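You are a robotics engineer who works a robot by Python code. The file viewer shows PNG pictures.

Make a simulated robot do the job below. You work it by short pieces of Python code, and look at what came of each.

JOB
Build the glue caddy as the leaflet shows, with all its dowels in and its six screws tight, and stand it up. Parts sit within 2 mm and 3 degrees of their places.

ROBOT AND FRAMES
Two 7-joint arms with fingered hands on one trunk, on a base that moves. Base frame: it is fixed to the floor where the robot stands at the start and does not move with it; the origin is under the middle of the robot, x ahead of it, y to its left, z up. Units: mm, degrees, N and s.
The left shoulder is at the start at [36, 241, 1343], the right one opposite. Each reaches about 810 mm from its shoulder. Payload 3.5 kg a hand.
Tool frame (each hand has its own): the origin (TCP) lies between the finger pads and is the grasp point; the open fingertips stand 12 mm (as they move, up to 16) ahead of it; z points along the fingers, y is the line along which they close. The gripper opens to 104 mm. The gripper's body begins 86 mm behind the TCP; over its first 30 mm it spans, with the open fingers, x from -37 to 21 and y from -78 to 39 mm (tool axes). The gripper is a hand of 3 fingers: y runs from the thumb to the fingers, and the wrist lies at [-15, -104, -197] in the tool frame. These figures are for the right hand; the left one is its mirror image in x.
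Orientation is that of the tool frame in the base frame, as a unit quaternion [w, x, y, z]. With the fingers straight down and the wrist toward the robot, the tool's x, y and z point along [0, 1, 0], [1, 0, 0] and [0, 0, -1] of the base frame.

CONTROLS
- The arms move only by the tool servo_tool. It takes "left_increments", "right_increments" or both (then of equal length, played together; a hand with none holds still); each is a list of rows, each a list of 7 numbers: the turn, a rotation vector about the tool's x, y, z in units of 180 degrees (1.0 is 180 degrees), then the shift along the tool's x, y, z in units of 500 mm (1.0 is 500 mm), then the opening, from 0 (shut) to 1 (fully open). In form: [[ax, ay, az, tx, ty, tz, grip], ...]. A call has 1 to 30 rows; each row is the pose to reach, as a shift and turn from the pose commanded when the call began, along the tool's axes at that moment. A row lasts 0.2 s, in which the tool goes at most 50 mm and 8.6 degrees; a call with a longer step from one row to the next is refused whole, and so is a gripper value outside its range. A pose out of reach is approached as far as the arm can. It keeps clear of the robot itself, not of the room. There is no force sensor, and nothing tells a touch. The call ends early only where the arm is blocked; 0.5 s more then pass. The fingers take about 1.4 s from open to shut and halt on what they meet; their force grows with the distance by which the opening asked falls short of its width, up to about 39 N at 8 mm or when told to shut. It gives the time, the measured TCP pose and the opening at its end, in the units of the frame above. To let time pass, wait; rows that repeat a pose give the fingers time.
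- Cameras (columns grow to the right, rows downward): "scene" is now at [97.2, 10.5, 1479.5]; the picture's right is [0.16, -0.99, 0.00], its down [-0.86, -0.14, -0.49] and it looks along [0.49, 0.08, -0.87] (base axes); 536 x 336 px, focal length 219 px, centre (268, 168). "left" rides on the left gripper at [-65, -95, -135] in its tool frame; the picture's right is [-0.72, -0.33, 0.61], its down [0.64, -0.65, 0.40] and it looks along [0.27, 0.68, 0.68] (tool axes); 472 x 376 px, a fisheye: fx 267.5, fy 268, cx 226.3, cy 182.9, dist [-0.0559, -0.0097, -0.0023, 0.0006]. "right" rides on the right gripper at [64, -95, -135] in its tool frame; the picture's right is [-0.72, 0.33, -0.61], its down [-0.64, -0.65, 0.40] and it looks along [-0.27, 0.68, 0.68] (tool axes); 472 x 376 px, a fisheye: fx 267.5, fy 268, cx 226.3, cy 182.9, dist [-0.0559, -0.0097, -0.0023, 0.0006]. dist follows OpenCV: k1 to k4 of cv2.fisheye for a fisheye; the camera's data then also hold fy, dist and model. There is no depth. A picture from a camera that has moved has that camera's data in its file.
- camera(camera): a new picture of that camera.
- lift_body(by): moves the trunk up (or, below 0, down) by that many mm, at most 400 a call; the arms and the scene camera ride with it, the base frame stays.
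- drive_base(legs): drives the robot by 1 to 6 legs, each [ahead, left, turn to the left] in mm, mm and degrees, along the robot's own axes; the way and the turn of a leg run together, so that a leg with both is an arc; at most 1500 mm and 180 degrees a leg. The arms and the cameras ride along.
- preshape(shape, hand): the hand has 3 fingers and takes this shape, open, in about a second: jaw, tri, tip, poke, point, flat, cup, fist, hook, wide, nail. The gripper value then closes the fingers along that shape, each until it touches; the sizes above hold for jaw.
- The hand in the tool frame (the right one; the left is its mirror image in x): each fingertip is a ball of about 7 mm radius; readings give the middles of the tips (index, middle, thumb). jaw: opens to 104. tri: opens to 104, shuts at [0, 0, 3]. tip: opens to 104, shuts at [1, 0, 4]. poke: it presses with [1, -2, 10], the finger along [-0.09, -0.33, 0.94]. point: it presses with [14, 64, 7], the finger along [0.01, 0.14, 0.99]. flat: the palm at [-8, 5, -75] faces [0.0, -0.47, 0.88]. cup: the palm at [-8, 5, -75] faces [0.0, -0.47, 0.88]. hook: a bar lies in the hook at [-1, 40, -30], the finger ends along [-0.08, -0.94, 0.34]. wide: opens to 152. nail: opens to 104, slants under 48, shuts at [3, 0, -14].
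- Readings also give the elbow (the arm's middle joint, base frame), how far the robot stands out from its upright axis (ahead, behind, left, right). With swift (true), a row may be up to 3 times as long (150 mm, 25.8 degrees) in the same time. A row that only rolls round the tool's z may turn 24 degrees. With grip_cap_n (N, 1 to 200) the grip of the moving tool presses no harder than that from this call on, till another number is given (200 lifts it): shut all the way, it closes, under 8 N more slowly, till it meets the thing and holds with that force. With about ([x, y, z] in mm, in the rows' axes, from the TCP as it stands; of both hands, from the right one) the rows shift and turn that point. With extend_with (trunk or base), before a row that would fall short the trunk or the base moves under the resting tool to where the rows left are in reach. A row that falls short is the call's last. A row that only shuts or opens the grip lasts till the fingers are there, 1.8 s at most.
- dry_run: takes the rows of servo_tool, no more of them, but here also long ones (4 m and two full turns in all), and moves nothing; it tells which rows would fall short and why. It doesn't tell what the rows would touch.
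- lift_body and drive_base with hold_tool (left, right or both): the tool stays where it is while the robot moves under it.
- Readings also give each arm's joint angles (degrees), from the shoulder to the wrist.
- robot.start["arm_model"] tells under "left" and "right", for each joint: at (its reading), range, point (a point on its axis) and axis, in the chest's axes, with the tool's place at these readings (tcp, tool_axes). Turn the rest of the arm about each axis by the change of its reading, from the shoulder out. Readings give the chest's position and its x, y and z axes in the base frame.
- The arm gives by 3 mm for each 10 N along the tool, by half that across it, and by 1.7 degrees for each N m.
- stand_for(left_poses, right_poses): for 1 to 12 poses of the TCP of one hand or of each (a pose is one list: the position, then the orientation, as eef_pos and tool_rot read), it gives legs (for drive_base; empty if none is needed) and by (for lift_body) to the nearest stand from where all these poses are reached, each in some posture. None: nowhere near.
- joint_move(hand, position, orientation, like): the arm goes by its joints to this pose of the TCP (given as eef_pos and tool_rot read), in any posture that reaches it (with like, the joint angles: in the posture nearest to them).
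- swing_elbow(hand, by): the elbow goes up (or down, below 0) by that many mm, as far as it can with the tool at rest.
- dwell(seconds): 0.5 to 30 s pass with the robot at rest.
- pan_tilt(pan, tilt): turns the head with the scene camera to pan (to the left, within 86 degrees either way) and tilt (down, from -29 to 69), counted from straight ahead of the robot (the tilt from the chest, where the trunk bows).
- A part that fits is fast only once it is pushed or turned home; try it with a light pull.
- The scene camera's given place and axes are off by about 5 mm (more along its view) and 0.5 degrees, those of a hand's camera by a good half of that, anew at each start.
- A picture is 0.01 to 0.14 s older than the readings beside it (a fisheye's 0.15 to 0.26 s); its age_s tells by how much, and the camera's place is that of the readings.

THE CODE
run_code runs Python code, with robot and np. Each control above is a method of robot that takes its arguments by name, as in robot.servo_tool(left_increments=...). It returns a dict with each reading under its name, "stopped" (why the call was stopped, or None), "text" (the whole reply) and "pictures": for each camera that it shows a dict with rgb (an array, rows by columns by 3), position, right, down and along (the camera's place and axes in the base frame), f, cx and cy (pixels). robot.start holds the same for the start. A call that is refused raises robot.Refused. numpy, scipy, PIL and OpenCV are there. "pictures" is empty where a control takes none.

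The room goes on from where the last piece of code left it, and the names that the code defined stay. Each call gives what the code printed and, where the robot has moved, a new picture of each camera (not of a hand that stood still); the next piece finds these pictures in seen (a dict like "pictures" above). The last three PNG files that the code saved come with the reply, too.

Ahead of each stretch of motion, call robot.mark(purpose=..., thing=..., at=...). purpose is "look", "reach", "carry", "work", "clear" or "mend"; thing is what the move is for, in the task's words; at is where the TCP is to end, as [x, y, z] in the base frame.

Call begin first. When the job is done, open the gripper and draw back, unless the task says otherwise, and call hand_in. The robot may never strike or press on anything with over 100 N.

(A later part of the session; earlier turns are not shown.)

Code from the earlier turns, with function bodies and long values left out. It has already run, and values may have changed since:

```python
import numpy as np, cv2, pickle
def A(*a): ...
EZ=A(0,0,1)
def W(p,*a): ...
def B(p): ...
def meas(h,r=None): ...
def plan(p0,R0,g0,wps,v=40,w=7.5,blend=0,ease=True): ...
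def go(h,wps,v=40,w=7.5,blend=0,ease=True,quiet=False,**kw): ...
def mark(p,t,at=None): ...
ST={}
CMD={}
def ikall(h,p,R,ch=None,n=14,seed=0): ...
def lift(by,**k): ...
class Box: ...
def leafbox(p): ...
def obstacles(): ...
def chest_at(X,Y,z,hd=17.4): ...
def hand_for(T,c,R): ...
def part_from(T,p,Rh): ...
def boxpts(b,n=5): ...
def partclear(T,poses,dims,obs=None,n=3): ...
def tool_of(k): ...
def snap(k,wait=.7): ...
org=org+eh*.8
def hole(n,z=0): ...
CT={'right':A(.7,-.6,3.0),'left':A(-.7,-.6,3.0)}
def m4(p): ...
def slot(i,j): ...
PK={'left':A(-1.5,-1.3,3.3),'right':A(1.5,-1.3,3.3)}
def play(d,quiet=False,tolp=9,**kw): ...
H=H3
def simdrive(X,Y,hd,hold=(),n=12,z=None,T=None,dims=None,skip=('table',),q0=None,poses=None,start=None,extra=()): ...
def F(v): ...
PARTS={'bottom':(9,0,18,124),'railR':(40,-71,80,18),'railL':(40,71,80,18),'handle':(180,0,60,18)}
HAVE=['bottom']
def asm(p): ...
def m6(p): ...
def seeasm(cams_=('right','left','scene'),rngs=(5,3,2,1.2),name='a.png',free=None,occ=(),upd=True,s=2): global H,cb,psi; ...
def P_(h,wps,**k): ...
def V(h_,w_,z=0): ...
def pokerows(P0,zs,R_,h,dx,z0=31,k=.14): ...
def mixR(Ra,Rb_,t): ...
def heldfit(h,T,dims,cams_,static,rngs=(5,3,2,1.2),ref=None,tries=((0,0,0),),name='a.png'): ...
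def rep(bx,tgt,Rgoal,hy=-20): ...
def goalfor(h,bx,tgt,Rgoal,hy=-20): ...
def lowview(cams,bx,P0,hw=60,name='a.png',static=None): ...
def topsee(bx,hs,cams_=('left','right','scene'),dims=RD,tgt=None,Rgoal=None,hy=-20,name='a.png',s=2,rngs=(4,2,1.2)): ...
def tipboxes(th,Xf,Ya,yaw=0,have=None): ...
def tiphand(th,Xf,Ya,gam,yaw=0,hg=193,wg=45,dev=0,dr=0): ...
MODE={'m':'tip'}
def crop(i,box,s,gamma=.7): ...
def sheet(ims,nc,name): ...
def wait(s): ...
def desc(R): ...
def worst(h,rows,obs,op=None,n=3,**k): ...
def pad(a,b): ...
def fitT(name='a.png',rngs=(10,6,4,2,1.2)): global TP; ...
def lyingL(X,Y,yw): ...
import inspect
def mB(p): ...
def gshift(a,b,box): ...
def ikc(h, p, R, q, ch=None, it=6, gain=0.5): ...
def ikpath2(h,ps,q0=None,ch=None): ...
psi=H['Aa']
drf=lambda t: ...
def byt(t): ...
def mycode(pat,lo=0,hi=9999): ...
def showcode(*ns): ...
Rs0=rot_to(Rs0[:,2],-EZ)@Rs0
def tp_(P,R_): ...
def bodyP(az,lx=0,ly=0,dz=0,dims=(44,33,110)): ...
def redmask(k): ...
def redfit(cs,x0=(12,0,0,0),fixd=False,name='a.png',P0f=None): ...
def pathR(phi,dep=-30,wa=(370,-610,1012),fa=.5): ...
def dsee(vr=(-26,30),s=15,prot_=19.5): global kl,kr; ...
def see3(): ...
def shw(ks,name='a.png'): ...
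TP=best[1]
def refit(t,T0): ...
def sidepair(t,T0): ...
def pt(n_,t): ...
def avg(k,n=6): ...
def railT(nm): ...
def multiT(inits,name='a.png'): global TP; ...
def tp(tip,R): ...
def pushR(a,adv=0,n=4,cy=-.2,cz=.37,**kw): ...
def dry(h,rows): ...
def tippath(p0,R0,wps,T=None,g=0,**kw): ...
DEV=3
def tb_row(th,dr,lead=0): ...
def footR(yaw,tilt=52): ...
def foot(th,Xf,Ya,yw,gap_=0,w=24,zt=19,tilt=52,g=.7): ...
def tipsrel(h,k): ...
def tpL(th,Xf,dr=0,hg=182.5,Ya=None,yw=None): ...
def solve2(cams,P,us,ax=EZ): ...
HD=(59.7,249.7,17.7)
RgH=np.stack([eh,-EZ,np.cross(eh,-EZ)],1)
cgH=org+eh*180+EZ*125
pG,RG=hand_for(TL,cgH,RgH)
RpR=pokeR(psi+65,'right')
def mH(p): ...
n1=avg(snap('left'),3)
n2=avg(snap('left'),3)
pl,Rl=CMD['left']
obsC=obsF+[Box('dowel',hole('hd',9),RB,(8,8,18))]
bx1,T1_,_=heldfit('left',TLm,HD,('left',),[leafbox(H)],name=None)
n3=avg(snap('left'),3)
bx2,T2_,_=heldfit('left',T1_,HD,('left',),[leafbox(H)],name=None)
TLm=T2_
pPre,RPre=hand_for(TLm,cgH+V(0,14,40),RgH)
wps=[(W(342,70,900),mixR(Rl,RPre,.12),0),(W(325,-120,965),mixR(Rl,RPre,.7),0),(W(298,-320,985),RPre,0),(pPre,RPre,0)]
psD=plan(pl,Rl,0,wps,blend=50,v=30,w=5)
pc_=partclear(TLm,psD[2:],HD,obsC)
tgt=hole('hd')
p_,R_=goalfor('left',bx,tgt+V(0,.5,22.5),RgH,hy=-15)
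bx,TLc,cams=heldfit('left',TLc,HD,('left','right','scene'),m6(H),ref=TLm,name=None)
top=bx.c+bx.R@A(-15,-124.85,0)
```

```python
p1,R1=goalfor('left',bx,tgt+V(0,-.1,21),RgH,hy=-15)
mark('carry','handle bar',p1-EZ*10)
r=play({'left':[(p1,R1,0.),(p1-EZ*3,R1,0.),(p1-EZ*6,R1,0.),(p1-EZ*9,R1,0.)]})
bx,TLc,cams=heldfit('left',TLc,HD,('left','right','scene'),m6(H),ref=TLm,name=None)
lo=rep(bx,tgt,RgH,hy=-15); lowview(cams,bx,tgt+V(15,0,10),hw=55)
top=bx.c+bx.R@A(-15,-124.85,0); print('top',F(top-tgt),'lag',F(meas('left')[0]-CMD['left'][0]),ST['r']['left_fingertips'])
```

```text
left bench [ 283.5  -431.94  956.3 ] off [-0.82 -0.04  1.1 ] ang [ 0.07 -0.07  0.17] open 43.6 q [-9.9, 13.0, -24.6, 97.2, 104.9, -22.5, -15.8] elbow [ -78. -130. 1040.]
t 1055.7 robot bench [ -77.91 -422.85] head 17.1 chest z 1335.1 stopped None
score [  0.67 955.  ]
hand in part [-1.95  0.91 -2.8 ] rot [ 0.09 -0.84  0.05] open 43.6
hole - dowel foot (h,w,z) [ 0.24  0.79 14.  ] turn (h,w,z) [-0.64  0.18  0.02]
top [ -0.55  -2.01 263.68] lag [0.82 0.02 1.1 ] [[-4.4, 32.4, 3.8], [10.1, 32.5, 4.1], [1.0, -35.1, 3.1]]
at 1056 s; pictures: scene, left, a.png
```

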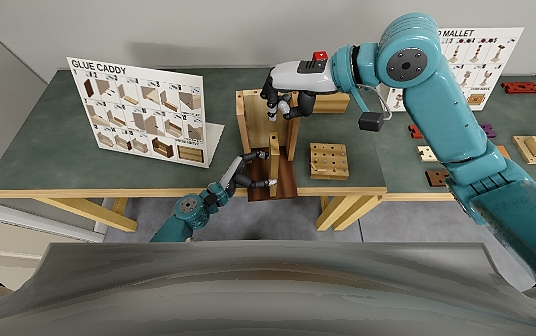

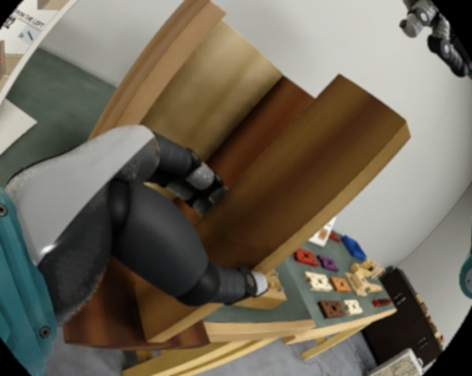

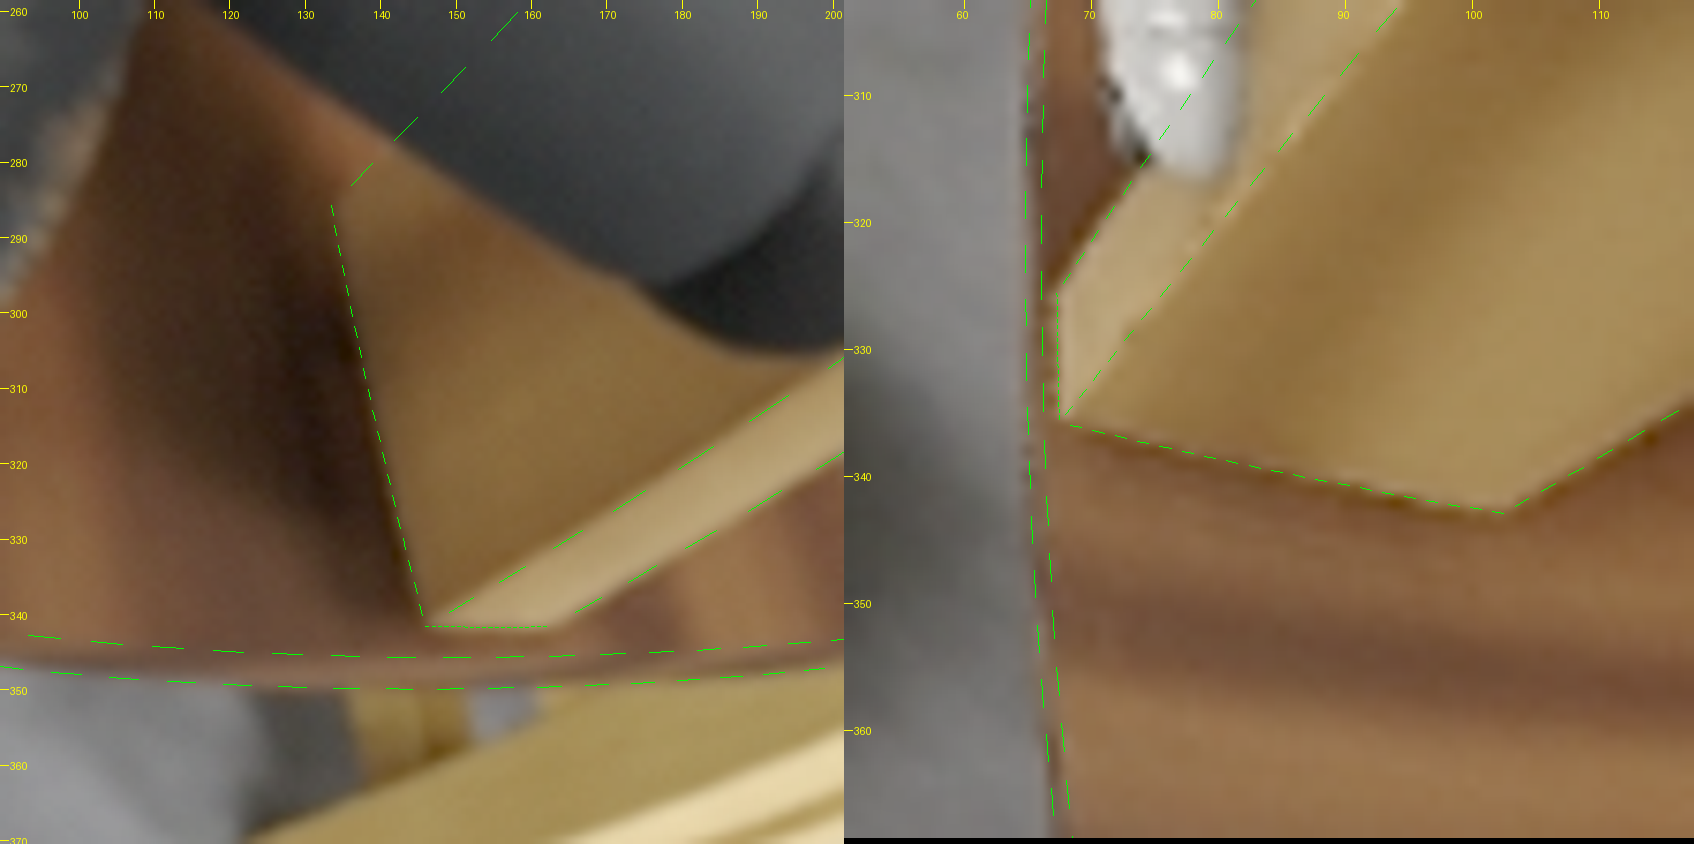

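```python
VOR=tool_of([c_ for c_ in cams if c_['name']=='right'][0])[0]-meas('right')[0]; print(F(VOR))
pT=top+EZ*11-RpR@PK['right']-VOR
mark('reach','handle bar',pT)
go('right',[(pT,RpR,1.)],v=18)
bx,top,cams=topsee(bx,('right',),dims=HD,tgt=tgt,Rgoal=RgH,hy=-15,s=1.8)
```

```text
[-0.35  0.73  0.44]
right bench [ 297.88 -439.91 1097.6 ] off [-0.68 -1.72  1.66] ang [0.25 0.22 0.27] open 0.0 q [34.1, 29.6, -37.7, 122.2, 66.1, -67.2, -9.7] elbow [ 117. -802. 1118.]
t 1057.0 robot bench [ -77.91 -422.85] head 17.1 chest z 1335.1 stopped None
score [  0.66 995.  ]
hole - dowel foot (h,w,z) [ 0.26  0.97 13.75] turn (h,w,z) [-0.72  0.19  0.34]
top [164.44  -2.16 263.43]
right ball-top [ 1.42 -1.03 16.7 ] read [ 3.64 -1.74 17.42] lag [ 1.02 -0.46  5.87] enc lag [ 0.81 -1.67  1.66]
at 1057 s; pictures: scene, right, a.png
```

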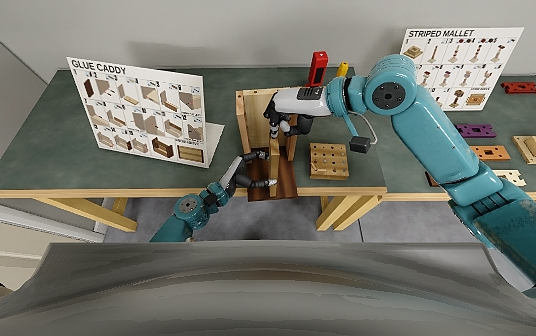

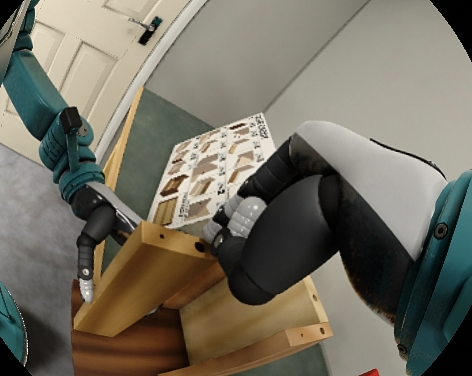

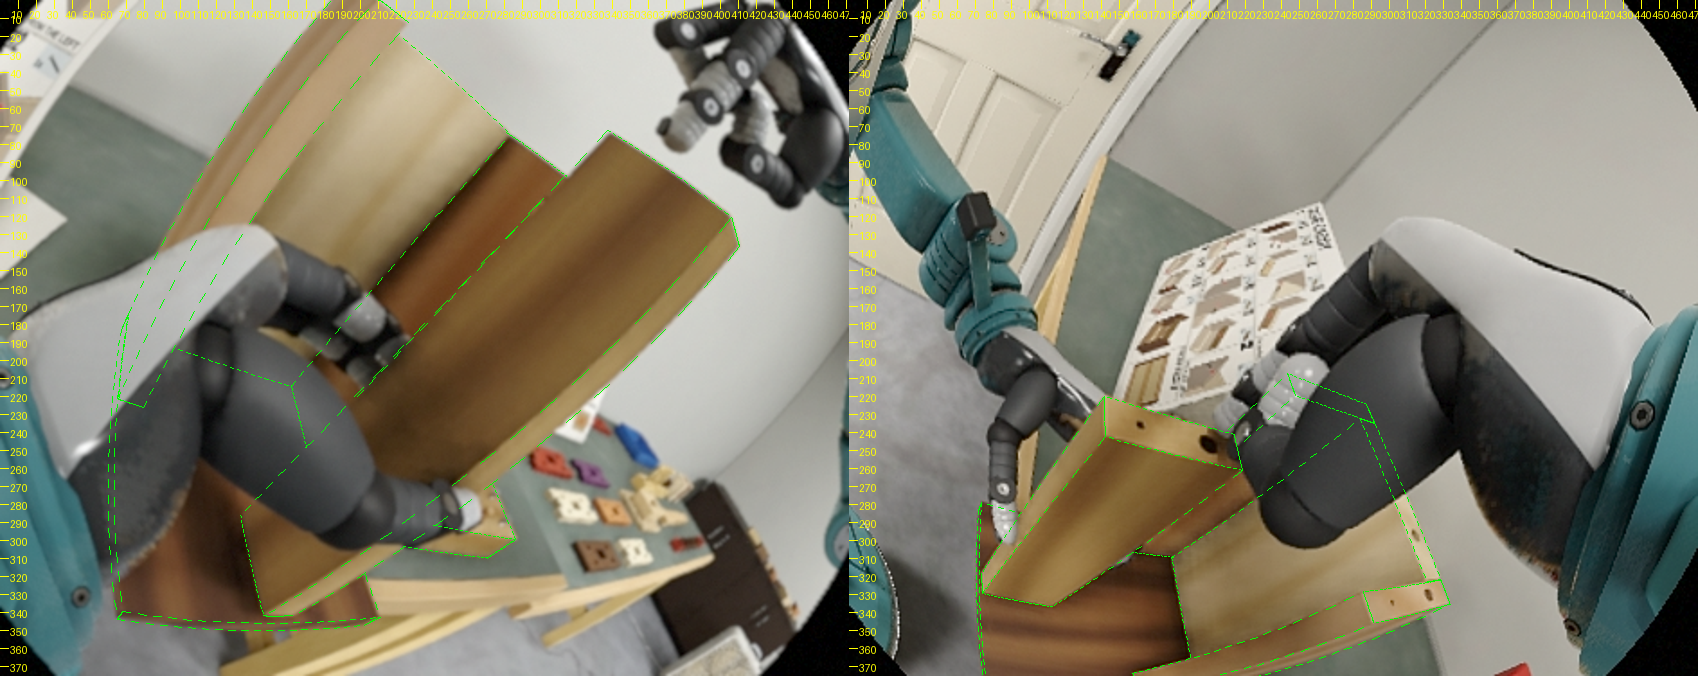

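```python
top0=org+V(165,-1,263.5)-EZ*4; dxR=V(-2.2,.8,0)
mark('work','handle bar',top0-EZ*14)
pL0,RL0=CMD['left']
b_=pokerows(top0,[13,9,5,1,-3,-7,-11],RpR,'right',dxR,z0=6.5,k=.1)
a_=[(pL0-EZ*d+V(0,.4,0),RL0,0.) for d in (0,0,0,0,0,1,2)]
r=play({'left':a_,'right':b_},tolp=30)
bx,top,cams=topsee(bx,('right',),dims=HD,tgt=tgt,Rgoal=RgH,hy=-15,s=1.8)
print('left lag',F(meas('left')[0]-CMD['left'][0]))
```

```text
left bench [ 282.1  -429.41  951.9 ] off [-2.19  2.1  -1.3 ] ang [0.35 0.36 0.19] open 43.6 q [-9.8, 12.7, -24.1, 96.2, 105.4, -23.2, -16.6] elbow [ -80. -130. 1040.]
right bench [ 296.9  -436.35 1082.8 ] off [-2.82  0.78 12.61] ang [ 1.43 -0.33  0.42] open 0.0 q [31.9, 29.6, -38.4, 120.8, 65.5, -63.9, -12.5] elbow [ 110. -798. 1110.]
t 1058.9 robot bench [ -77.94 -422.95] head 17.1 chest z 1336.5 stopped None
score [  0.61 976.  ]
hole - dowel foot (h,w,z) [ 0.65  1.84 11.65] turn (h,w,z) [-0.05  0.34  0.63]
top [164.17   1.62 261.35]
right ball-top [0.95 0.03 1.04] read [-0.5   3.37  1.94] lag [ 1.57  3.34 13.83] enc lag [ 2.75  0.99 12.61]
left lag [ 2.02  2.26 -1.3 ]
at 1059 s; pictures: scene, right, left, a.png
```

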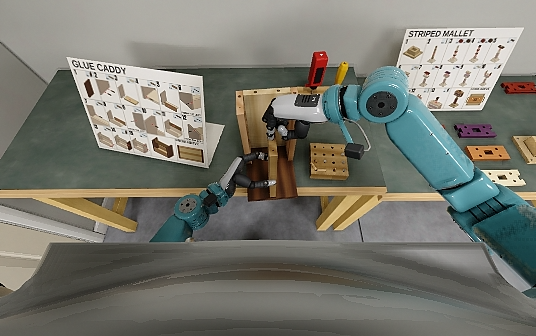

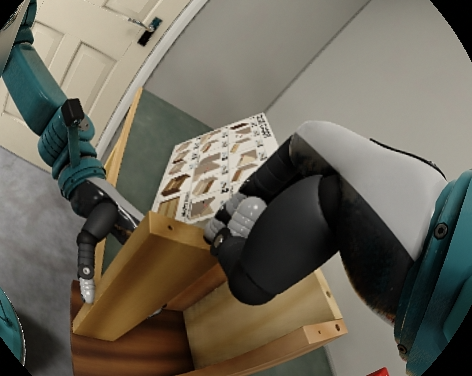

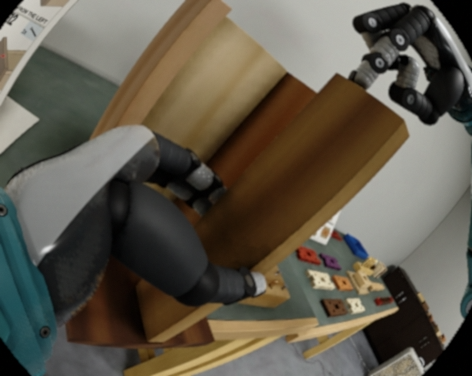

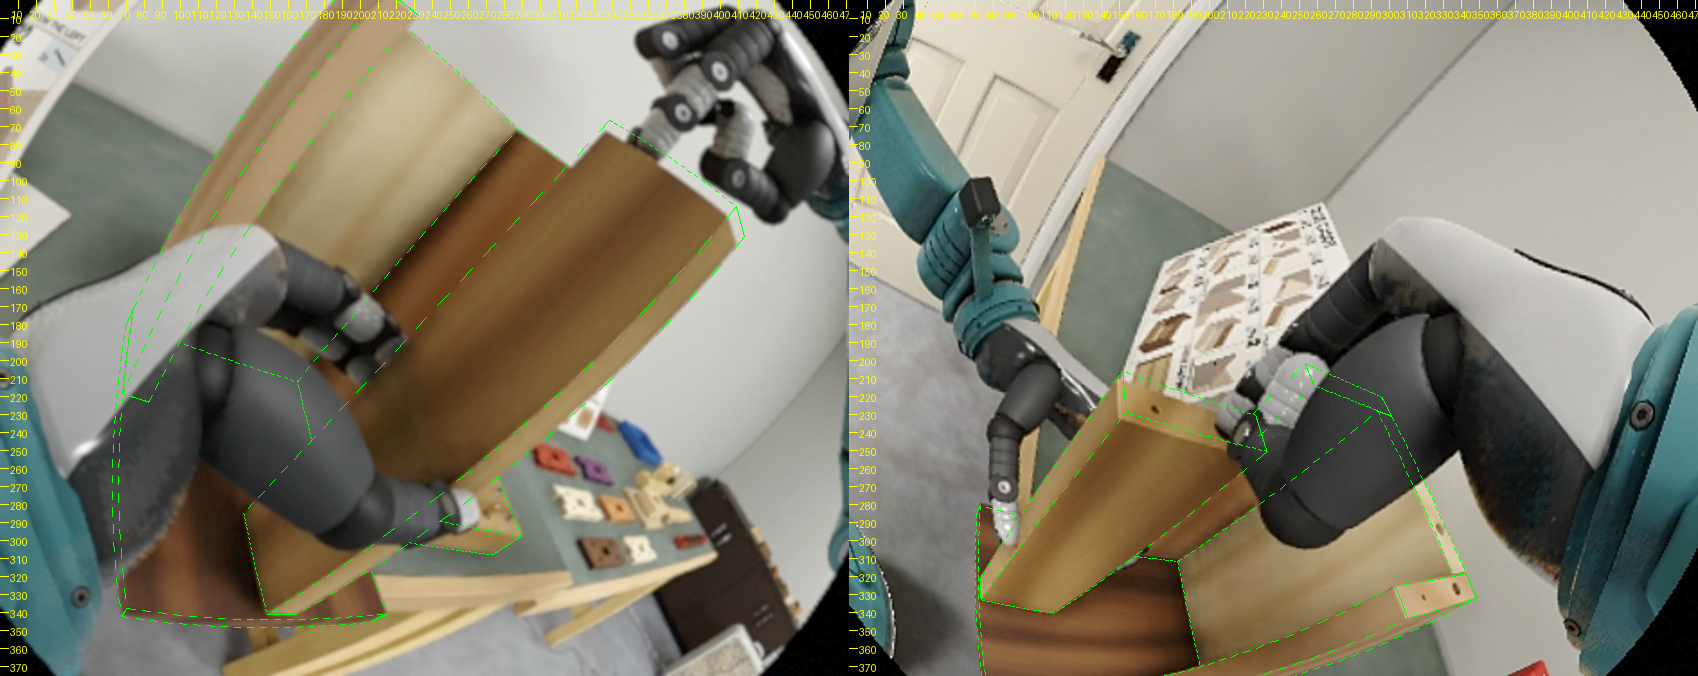

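```python
bx=Box('A',*part_from(TLc,*meas('left')),HD)
bx,top,cams=topsee(bx,('right',),dims=HD,tgt=tgt,Rgoal=RgH,hy=-15,name=None,rngs=(6,4,2,1.2))
pL0,RL0=CMD['left']; dxR=dxR+V(-.8,-1.2,0)
b_=pokerows(top0,[-14,-17,-20,-23],RpR,'right',dxR,z0=6.5,k=.1)
a_=[(pL0-EZ*d,RL0,0.) for d in (2.5,4,5.5,7)]
r=play({'left':a_,'right':b_},tolp=30)
bx=Box('A',*part_from(TLc,*meas('left')),HD)
bx,top,cams=topsee(bx,('right',),dims=HD,tgt=tgt,Rgoal=RgH,hy=-15,s=1.8,rngs=(6,4,2,1.2))
print('left lag',F(meas('left')[0]-CMD['left'][0]))
```

```text
score [  0.64 975.  ]
hole - dowel foot (h,w,z) [0.26 1.21 7.67] turn (h,w,z) [-0.04  0.28  0.46]
top [164.03   1.03 257.37]
right ball-top [0.72 0.43 5.  ] read [-0.72  3.78  5.89] lag [ 1.18  3.17 13.82] enc lag [ 2.75  0.99 12.61]
left bench [ 282.86 -431.32  946.4 ] off [-1.43  0.18  0.2 ] ang [0.34 0.25 0.08] open 43.6 q [-9.8, 11.4, -23.2, 94.6, 106.3, -24.4, -18.7] elbow [ -78. -134. 1038.]
right bench [ 298.05 -437.03 1079.1 ] off [-2.12  2.35 20.91] ang [ 2.02 -0.72  0.12] open 0.0 q [30.8, 30.1, -38.3, 120.5, 65.6, -62.3, -13.8] elbow [ 103. -803. 1108.]
t 1060.2 robot bench [ -77.91 -422.85] head 17.1 chest z 1337.3 stopped None
score [  0.64 982.  ]
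hole - dowel foot (h,w,z) [0.24 1.17 3.14] turn (h,w,z) [-0.22  0.4   0.46]
top [163.48   0.22 252.84]
right ball-top [ 1.01 -0.67  4.25] read [0.26 1.07 5.25] lag [ 1.24  3.51 20.53] enc lag [ 1.93  2.51 20.91]
left lag [1.41 0.29 0.2 ]
at 1060 s; pictures: scene, right, left, a.png
```

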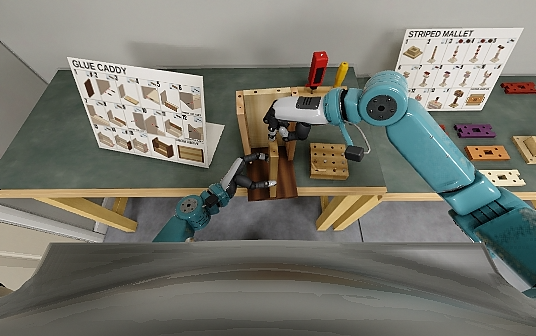

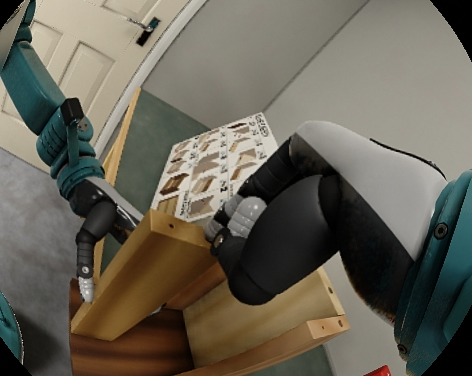

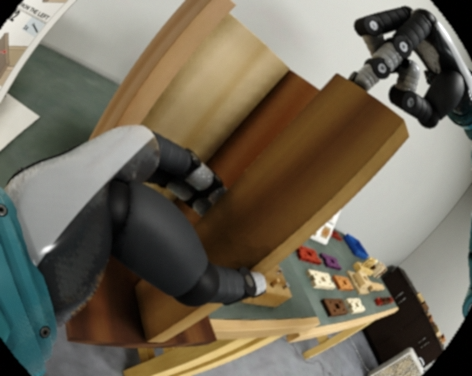

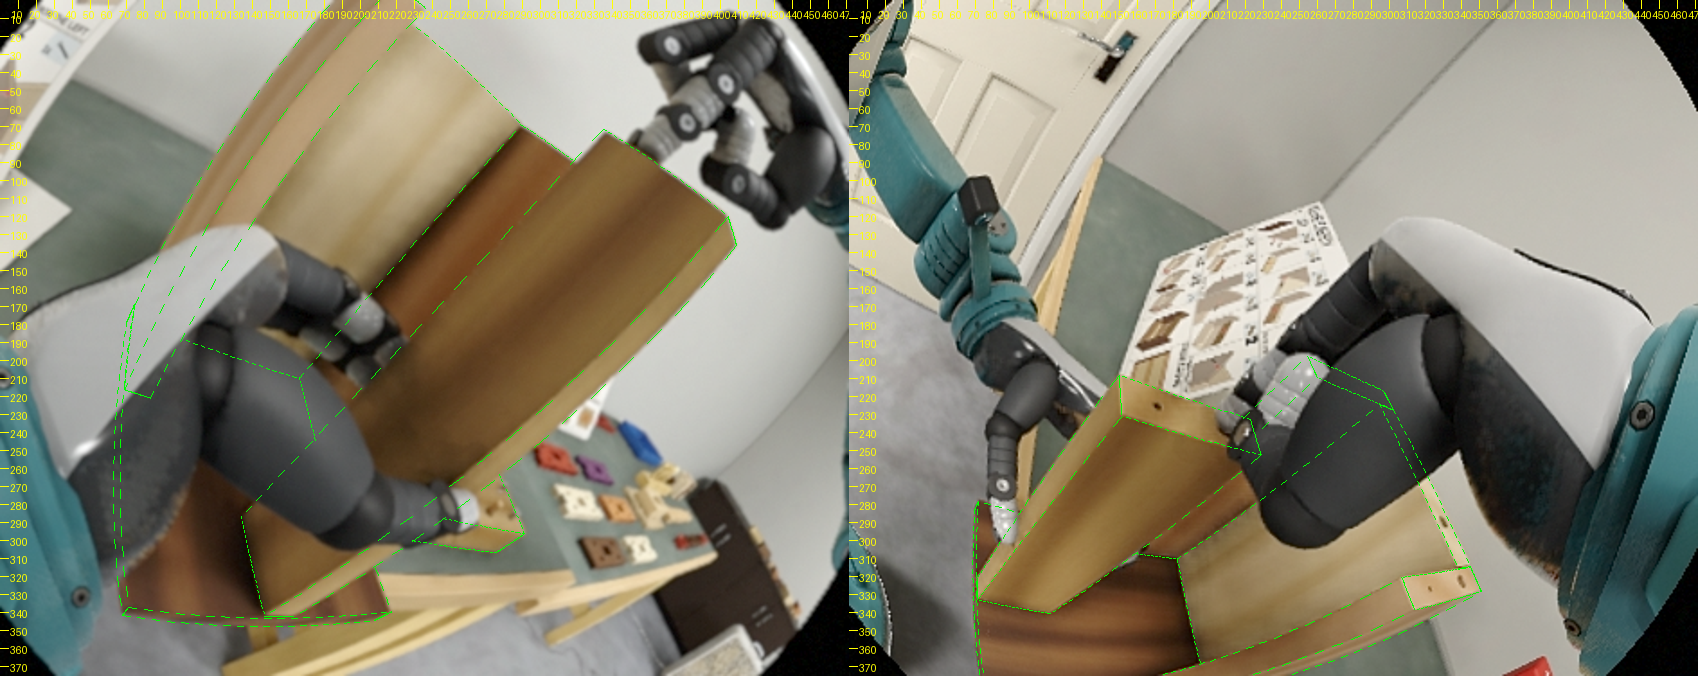

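```python
pL0,RL0=CMD['left']
b_=pokerows(top0,[-25,-27,-28,-28],RpR,'right',dxR,z0=6.5,k=.1)
a_=[(pL0-EZ*d,RL0,0.) for d in (2,4,5,5)]
r=play({'left':a_,'right':b_},tolp=30)
bx=Box('A',*part_from(TLc,*meas('left')),HD)
bx,top,cams=topsee(bx,('right',),dims=HD,tgt=tgt,Rgoal=RgH,hy=-15,name=None,rngs=(6,4,2,1.2))
lowview(cams,bx,tgt+V(15,0,5),hw=50)
print('left lag',F(meas('left')[0]-CMD['left'][0]))
```

```text
left bench [ 284.01 -433.68  944.1 ] off [-0.28 -2.17  2.9 ] ang [ 0.06 -0.18  0.05] open 43.5 q [-9.9, 10.4, -22.4, 93.5, 107.2, -25.6, -20.6] elbow [ -80. -139. 1040.]
right bench [ 297.36 -437.23 1074.7 ] off [-2.63  2.61 21.51] ang [ 2.02 -0.72  0.12] open 0.0 q [30.4, 30.1, -38.4, 120.2, 65.4, -61.9, -14.2] elbow [ 103. -802. 1108.]
t 1061.1 robot bench [ -77.91 -422.85] head 17.1 chest z 1337.3 stopped None
score [  0.65 994.  ]
hole - dowel foot (h,w,z) [0.33 0.98 0.71] turn (h,w,z) [-0.45  0.18  0.52]
top [164.55  -1.   250.4 ]
right ball-top [0.07 1.41 3.97] read [0.52 1.27 4.57] lag [ 1.16  4.81 22.81] enc lag [ 2.42  2.81 21.51]
left lag [ 0.45 -2.14  2.9 ]
at 1061 s; pictures: scene, right, left, a.png
```

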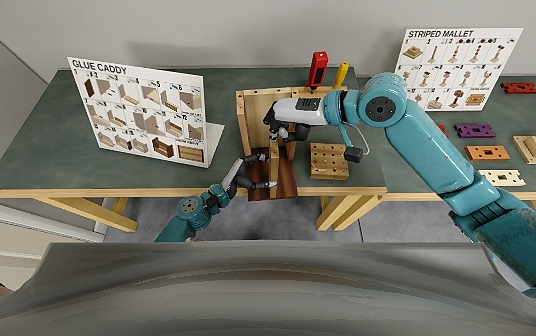

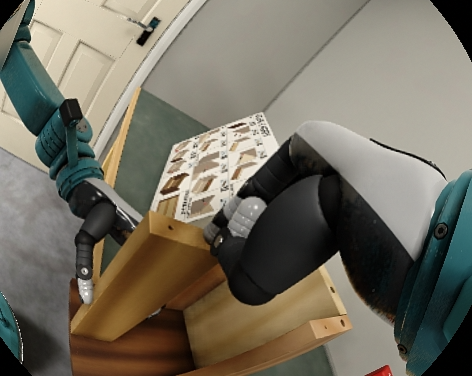

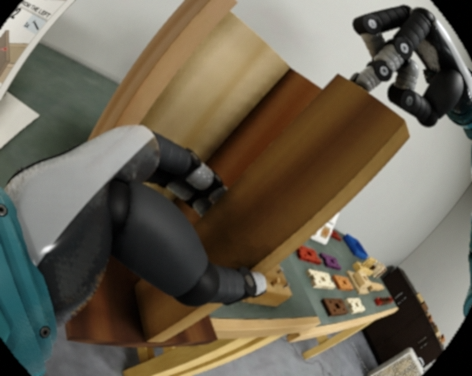

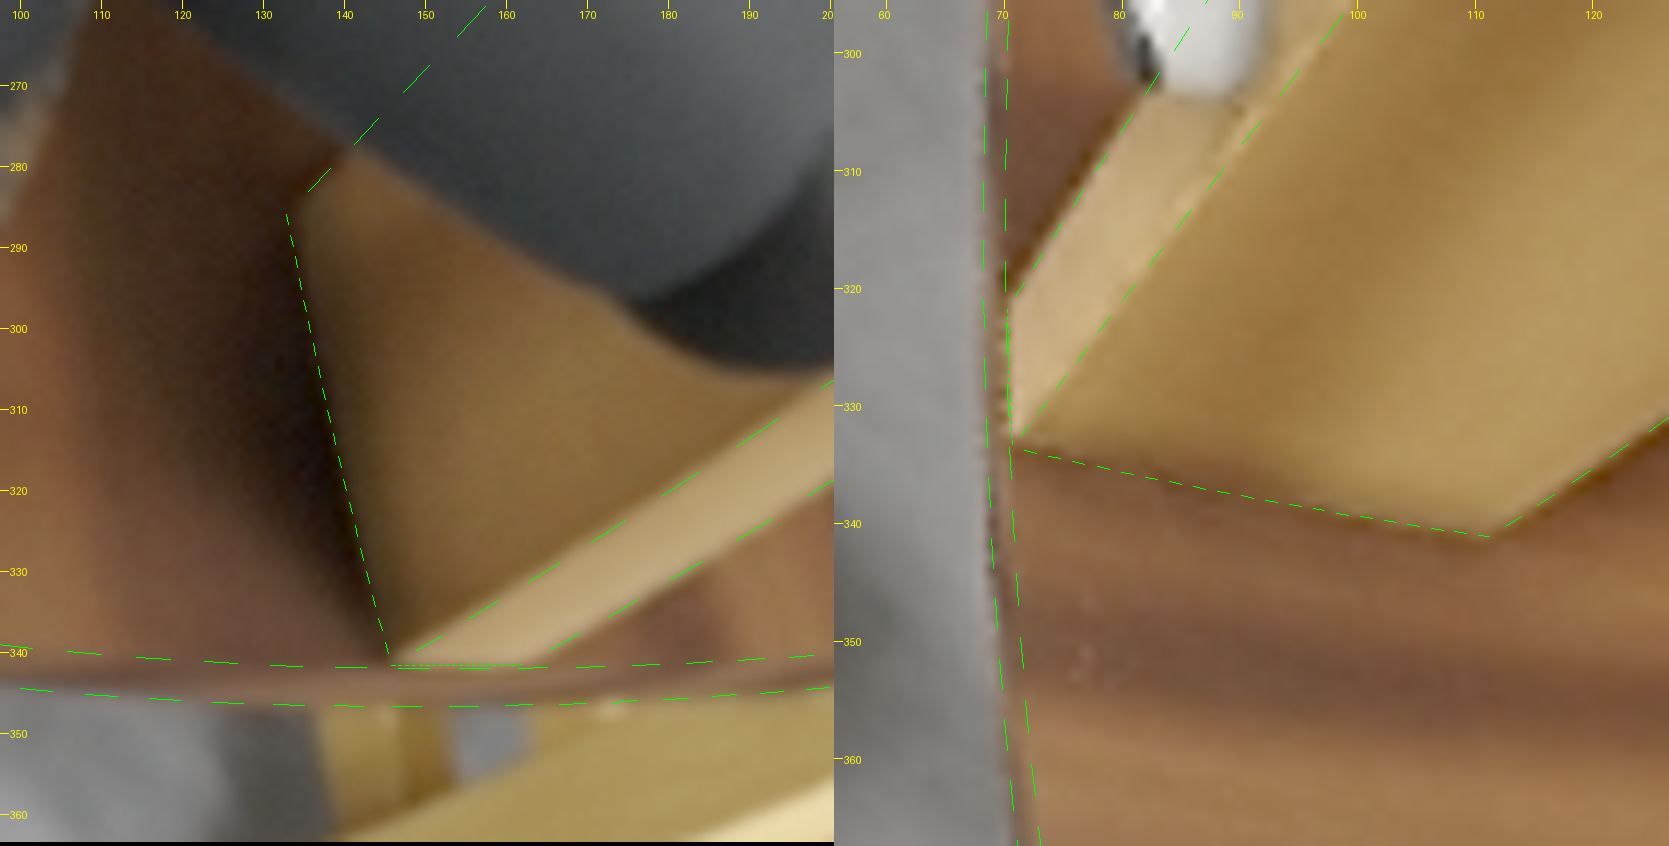

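```python
zR0=meas('right')[0][2]; zL0=meas('left')[0][2]; kb=avg(snap('left'),3)
r=play({'right':pokerows(top0,[-30,-31,-31],RpR,'right',dxR,z0=6.5,k=.1)},tolp=30)
print('moved',meas('right')[0][2]-zR0,meas('left')[0][2]-zL0)
ka=avg(snap('left'),3); print(gshift(kb,ka,(150,30,260,110)),gshift(kb,ka,(60,310,130,360)))
bx,top,cams=topsee(bx,('right',),dims=HD,tgt=tgt,Rgoal=RgH,hy=-15,name=None,rngs=(3,2,1.2))
print('left lag',F(meas('left')[0]-CMD['left'][0]))
```

```text
right bench [ 297.36 -437.23 1076.3 ] off [-2.52  2.89 26.11] ang [ 2.43 -0.98  0.08] open 0.0 q [30.1, 30.3, -38.3, 120.2, 65.9, -61.4, -14.8] elbow [  99. -801. 1107.]
t 1062.2 robot bench [ -77.94 -422.95] head 17.1 chest z 1336.7 stopped None
moved 1.599999999999909 -1.3000000000000682
(array([0.29, 0.91], dtype=float32), 0.998) (array([ 0.42, -0.11], dtype=float32), 0.997)
score [  0.62 989.  ]
hole - dowel foot (h,w,z) [0.43 1.23 0.87] turn (h,w,z) [-0.36  0.34  0.53]
top [163.96  -0.34 250.56]
right ball-top [ 1.18 -0.33  3.65] read [0.44 1.65 4.65] lag [ 1.56  3.98 25.63] enc lag [ 2.29  3.08 26.11]
left lag [ 2.   -0.11  1.6 ]
at 1062 s; pictures: scene
```

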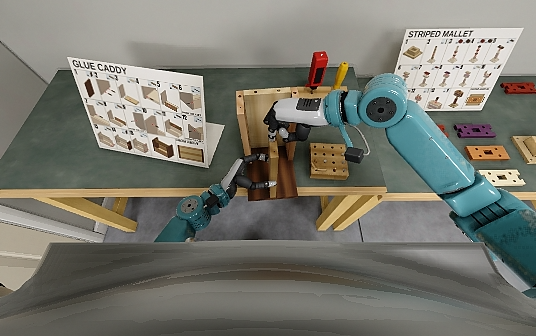

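```python
mark('work','handle bar',CMD['left'][0]+EZ*5)
pL0,RL0=CMD['left']
b_=pokerows(top0,[-24,-14,-4,6,22],RpR,'right',dxR,z0=6.5,k=.1)
a_=[(pL0+EZ*d+V(d*.2,0,0),RL0,0.) for d in (1,2,3,4,5.5)]
r=play({'left':a_,'right':b_})
bx,top,cams=topsee(bx,(),dims=HD,tgt=tgt,Rgoal=RgH,hy=-15,name=None,rngs=(3,2,1.2))
print('left lag',F(meas('left')[0]-CMD['left'][0]),PARTS)
HAVE.append('handle')
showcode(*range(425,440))
```

```text
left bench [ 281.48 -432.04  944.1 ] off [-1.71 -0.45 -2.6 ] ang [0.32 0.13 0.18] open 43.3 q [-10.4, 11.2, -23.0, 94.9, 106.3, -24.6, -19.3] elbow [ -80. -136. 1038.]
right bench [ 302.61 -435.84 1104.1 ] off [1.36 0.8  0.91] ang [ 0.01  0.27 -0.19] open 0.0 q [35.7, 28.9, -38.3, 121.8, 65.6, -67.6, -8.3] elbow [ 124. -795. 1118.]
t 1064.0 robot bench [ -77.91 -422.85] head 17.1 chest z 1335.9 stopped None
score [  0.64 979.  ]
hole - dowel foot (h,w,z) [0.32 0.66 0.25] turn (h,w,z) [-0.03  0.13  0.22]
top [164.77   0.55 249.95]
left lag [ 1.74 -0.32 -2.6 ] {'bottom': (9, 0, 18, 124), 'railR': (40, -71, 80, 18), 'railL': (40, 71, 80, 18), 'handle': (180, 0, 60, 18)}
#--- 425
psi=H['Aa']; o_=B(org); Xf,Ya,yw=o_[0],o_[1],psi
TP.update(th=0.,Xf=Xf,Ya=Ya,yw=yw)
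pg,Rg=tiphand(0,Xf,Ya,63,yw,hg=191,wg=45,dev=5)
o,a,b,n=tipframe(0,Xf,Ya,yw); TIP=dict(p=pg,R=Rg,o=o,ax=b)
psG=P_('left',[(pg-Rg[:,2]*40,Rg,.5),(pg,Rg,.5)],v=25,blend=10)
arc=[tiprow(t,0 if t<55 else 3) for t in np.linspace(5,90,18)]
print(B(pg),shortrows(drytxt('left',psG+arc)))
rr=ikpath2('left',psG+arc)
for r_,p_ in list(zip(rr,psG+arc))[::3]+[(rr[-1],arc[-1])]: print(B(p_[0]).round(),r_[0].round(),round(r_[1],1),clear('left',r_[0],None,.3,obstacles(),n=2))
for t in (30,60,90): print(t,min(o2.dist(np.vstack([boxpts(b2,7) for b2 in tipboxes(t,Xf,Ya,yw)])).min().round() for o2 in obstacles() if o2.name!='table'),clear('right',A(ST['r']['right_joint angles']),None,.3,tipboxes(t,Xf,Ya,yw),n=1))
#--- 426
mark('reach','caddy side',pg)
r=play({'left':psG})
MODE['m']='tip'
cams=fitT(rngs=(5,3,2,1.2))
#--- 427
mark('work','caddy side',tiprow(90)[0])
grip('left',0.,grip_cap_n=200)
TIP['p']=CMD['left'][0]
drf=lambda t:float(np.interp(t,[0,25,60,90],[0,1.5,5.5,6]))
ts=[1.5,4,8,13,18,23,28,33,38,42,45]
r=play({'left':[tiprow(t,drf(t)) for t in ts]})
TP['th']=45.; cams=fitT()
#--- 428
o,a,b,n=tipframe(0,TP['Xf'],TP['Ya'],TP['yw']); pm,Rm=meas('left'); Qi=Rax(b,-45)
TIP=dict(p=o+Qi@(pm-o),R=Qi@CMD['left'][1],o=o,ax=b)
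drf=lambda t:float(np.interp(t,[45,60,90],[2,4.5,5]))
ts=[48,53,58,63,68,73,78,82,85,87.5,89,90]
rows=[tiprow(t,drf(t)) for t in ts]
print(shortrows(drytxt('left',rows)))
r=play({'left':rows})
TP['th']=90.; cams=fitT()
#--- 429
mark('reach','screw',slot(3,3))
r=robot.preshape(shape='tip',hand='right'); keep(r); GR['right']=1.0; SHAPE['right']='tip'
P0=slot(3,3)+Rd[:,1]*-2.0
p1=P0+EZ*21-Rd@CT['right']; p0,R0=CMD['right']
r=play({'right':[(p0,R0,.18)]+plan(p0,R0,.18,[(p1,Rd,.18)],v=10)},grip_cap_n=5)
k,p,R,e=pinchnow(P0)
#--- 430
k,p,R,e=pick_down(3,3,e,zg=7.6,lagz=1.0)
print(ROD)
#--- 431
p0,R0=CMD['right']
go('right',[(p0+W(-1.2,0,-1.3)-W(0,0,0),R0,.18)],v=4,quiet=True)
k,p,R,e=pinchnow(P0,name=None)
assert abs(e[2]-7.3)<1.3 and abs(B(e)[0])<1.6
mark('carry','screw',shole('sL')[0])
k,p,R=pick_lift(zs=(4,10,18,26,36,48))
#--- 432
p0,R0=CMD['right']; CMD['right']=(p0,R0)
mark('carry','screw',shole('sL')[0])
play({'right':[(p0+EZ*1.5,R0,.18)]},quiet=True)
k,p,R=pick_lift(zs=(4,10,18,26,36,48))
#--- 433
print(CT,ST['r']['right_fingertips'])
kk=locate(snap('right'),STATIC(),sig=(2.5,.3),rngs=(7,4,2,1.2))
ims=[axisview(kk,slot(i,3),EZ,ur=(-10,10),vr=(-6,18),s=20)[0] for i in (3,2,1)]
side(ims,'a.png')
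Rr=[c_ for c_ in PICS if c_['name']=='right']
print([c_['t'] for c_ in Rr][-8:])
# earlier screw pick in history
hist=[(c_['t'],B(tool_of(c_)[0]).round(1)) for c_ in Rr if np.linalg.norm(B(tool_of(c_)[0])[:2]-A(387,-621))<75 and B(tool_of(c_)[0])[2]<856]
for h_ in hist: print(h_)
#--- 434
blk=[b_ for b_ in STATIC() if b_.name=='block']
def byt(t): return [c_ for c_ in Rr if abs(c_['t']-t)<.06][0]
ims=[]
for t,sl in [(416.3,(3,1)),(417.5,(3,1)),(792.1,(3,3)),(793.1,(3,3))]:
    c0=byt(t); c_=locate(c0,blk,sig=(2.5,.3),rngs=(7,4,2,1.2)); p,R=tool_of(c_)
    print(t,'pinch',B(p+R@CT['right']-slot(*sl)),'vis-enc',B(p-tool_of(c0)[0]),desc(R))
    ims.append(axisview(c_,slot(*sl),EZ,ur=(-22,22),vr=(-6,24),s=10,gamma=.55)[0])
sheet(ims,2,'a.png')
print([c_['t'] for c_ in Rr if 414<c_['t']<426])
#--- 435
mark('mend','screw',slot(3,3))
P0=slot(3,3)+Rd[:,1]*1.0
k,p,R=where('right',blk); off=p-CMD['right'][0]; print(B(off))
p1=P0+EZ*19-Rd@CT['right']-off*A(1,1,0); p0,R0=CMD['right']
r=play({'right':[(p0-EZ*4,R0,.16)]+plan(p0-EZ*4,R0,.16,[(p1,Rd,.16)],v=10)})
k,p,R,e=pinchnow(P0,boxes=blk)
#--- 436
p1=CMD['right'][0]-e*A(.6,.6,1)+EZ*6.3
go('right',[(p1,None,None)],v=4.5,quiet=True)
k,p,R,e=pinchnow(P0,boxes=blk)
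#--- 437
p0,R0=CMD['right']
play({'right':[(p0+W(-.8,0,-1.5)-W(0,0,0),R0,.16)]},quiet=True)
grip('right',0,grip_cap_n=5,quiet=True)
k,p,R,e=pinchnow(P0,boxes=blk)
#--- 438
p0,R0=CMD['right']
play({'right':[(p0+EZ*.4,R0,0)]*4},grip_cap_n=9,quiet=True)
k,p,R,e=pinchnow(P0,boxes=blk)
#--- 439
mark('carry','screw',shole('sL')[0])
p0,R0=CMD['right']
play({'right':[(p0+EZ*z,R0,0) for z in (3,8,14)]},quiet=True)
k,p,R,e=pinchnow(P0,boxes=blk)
at 1064 s; pictures: scene, right
```

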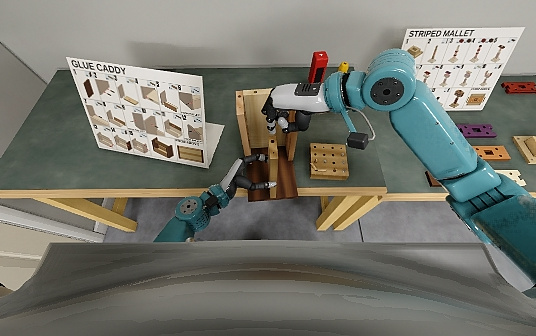

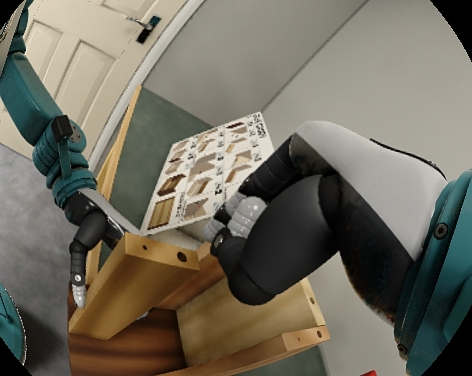

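```python
cams=seeasm(name=None,free=dict(AX=3,AY=3,Aa=2)); H['gap']=0
o_=B(org); Xf,Ya,yw=o_[0],o_[1],psi; print(Xf,Ya,yw,Rs0.round(2),desc(Rs0))
TP.update(th=0.,Xf=Xf,Ya=Ya,yw=yw)
obsF=[o_ for o_ in obstacles() if o_.name not in('red',)]+asm(H)+[m4(H)[0]]
pg,Rg=tiphand(0,Xf,Ya,63,yw,hg=193,wg=45,dev=DEV); UP=EZ*107
pL0,RL0=CMD['left']; pL0=pL0-EZ*3; pre=pg-Rg[:,2]*80
psL=[(pL0,RL0,.7),(pL0,RL0,.85)]+plan(pL0,RL0,.85,[(pL0-RL0[:,2]*50,RL0,.85),(W(250,-325,935),mixR(RL0,Rg,.5),.7),(pre+UP,Rg,.5)],blend=25,v=30,w=7.5)
print(len(psL),worst('left',psL[2:],obsF),dry('left',psL),B(pre))
pS=slot(2,3)+EZ*50-Rs0@CT['right']; pR0,RR0=CMD['right']
psR=plan(pR0,RR0,1.,[(W(310,-520,1110),mixR(RR0,Rs0,.3),1.),(W(370,-640,1070),mixR(RR0,Rs0,.8),1.),(pS+UP,Rs0,1.)],blend=50,v=32)
print(len(psR),worst('right',psR,obsF),dry('right',psR))
chT=chest_at(-78,-423,1229,17.1); print([(round(m),q.round()) for m,q in ikall('left',pg,Rg,chT)[:2]])
for t in (30,60,90): print(t,[(o2.name,round(o2.dist(np.vstack([boxpts(b2,7) for b2 in tipboxes(t,Xf,Ya,yw)])).min())) for o2 in obstacles() if o2.name in('rack','red','block','leaf','leafback')],[b2.name for b2 in tipboxes(t,Xf,Ya,yw)])
```

```text
AX=356.86(0.44) AY=-428.94(0.46) Aa=4.48(0.09)
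resid [(1223, 304, 0.25), (1224, 327, 0.21), (1225, 258, 0.17)]
461.53613246771073 -420.7442125406474 4.475452621933798 [[-0.99 -0.13  0.  ]
 [-0.13  0.99 -0.  ]
 [ 0.   -0.   -1.  ]] y az 80 el -0 | z az -32 tilt 0
18 (np.float64(0.1), 16, [(20, 'thumb', 'handle'), (21, 'fing', 'railL'), (29, 'fing', 'handle')]) ok [ 222.34 -320.25  813.64]
12 (np.float64(0.1), 22, [(45, 'thumb', 'handle'), (56, 'fing', 'handle'), (67, 'fing', 'railR')]) ok
[(33, array([ 11.,  17., -50.,  53.,   2.,  82.,  15.])), (32, array([  7.,  14., -39.,  53.,  -8.,  83.,  21.]))]
30 [('leaf', 90), ('leafback', 130), ('block', 58), ('rack', 101), ('red', 81)] ['side', 'bottom', 'railR', 'railL', 'handle']
60 [('leaf', 117), ('leafback', 130), ('block', 63), ('rack', 51), ('red', 78)] ['side', 'bottom', 'railR', 'railL', 'handle']
90 [('leaf', 100), ('leafback', 130), ('block', 69), ('rack', 47), ('red', 79)] ['side', 'bottom', 'railR', 'railL', 'handle']
at 1064 s; pictures: scene
```

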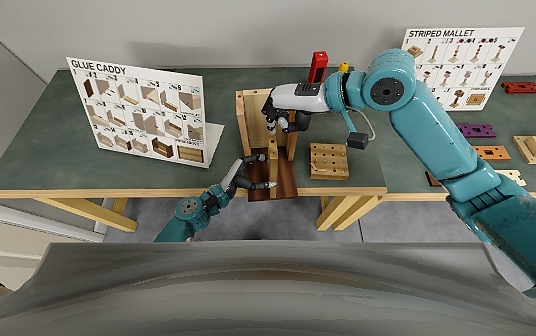

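```python
mark('clear','handle bar',pre+UP)
a_,b_=pad(psL,psR)
play({'left':a_,'right':b_},grip_cap_n=200)
mark('reach','caddy side',pg)
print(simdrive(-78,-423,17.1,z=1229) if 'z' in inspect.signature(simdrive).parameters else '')
lift(-107)
MODE['m']='tip'
cams=fitT(name=None,rngs=(7,4,2,1.2)); kr,kl,ks_=cams; VOL=tool_of(kl)[0]-meas('left')[0]; print(VOL)
pg,Rg=tiphand(0,TP['Xf'],TP['Ya'],63,TP['yw'],hg=193,wg=45,dev=DEV); pg=pg-VOL
psG=P_('left',[(pg-Rg[:,2]*40,Rg,.45),(pg,Rg,.45)],v=22,blend=10); print(worst('left',psG,obsF))
play({'left':psG})
cams=fitT(rngs=(5,3,2,1.2)); kr,kl,ks_=cams
```

```text
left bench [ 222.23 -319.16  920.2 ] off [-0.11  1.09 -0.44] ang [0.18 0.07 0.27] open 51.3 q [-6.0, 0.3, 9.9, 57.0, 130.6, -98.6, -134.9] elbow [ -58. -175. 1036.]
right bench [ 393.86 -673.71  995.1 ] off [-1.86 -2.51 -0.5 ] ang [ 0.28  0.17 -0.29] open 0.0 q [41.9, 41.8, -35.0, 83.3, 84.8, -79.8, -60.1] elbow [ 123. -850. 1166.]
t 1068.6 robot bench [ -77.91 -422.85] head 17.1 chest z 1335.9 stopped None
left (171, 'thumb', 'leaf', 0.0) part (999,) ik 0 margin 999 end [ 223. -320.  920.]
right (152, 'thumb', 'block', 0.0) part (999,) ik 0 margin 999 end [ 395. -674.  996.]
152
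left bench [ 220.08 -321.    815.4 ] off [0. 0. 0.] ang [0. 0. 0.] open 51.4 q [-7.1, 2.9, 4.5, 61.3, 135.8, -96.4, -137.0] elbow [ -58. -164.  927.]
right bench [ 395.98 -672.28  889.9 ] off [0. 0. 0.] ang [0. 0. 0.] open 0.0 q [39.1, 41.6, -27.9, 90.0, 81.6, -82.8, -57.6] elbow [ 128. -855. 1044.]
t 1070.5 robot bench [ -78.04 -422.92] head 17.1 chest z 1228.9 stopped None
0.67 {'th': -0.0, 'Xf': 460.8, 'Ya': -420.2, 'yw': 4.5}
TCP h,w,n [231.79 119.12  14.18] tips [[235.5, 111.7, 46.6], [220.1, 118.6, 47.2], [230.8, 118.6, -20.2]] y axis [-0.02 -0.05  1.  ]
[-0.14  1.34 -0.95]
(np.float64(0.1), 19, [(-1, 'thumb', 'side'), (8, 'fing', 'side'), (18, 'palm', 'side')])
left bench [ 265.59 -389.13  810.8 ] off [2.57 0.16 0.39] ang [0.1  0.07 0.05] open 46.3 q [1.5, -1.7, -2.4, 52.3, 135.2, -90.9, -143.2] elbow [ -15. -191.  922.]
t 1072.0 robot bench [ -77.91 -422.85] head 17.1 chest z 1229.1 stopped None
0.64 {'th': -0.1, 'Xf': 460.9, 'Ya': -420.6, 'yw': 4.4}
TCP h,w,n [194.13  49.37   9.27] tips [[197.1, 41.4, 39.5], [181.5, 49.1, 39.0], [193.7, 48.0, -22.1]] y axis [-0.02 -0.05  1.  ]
at 1072 s; pictures: scene, right, left, a.png
```

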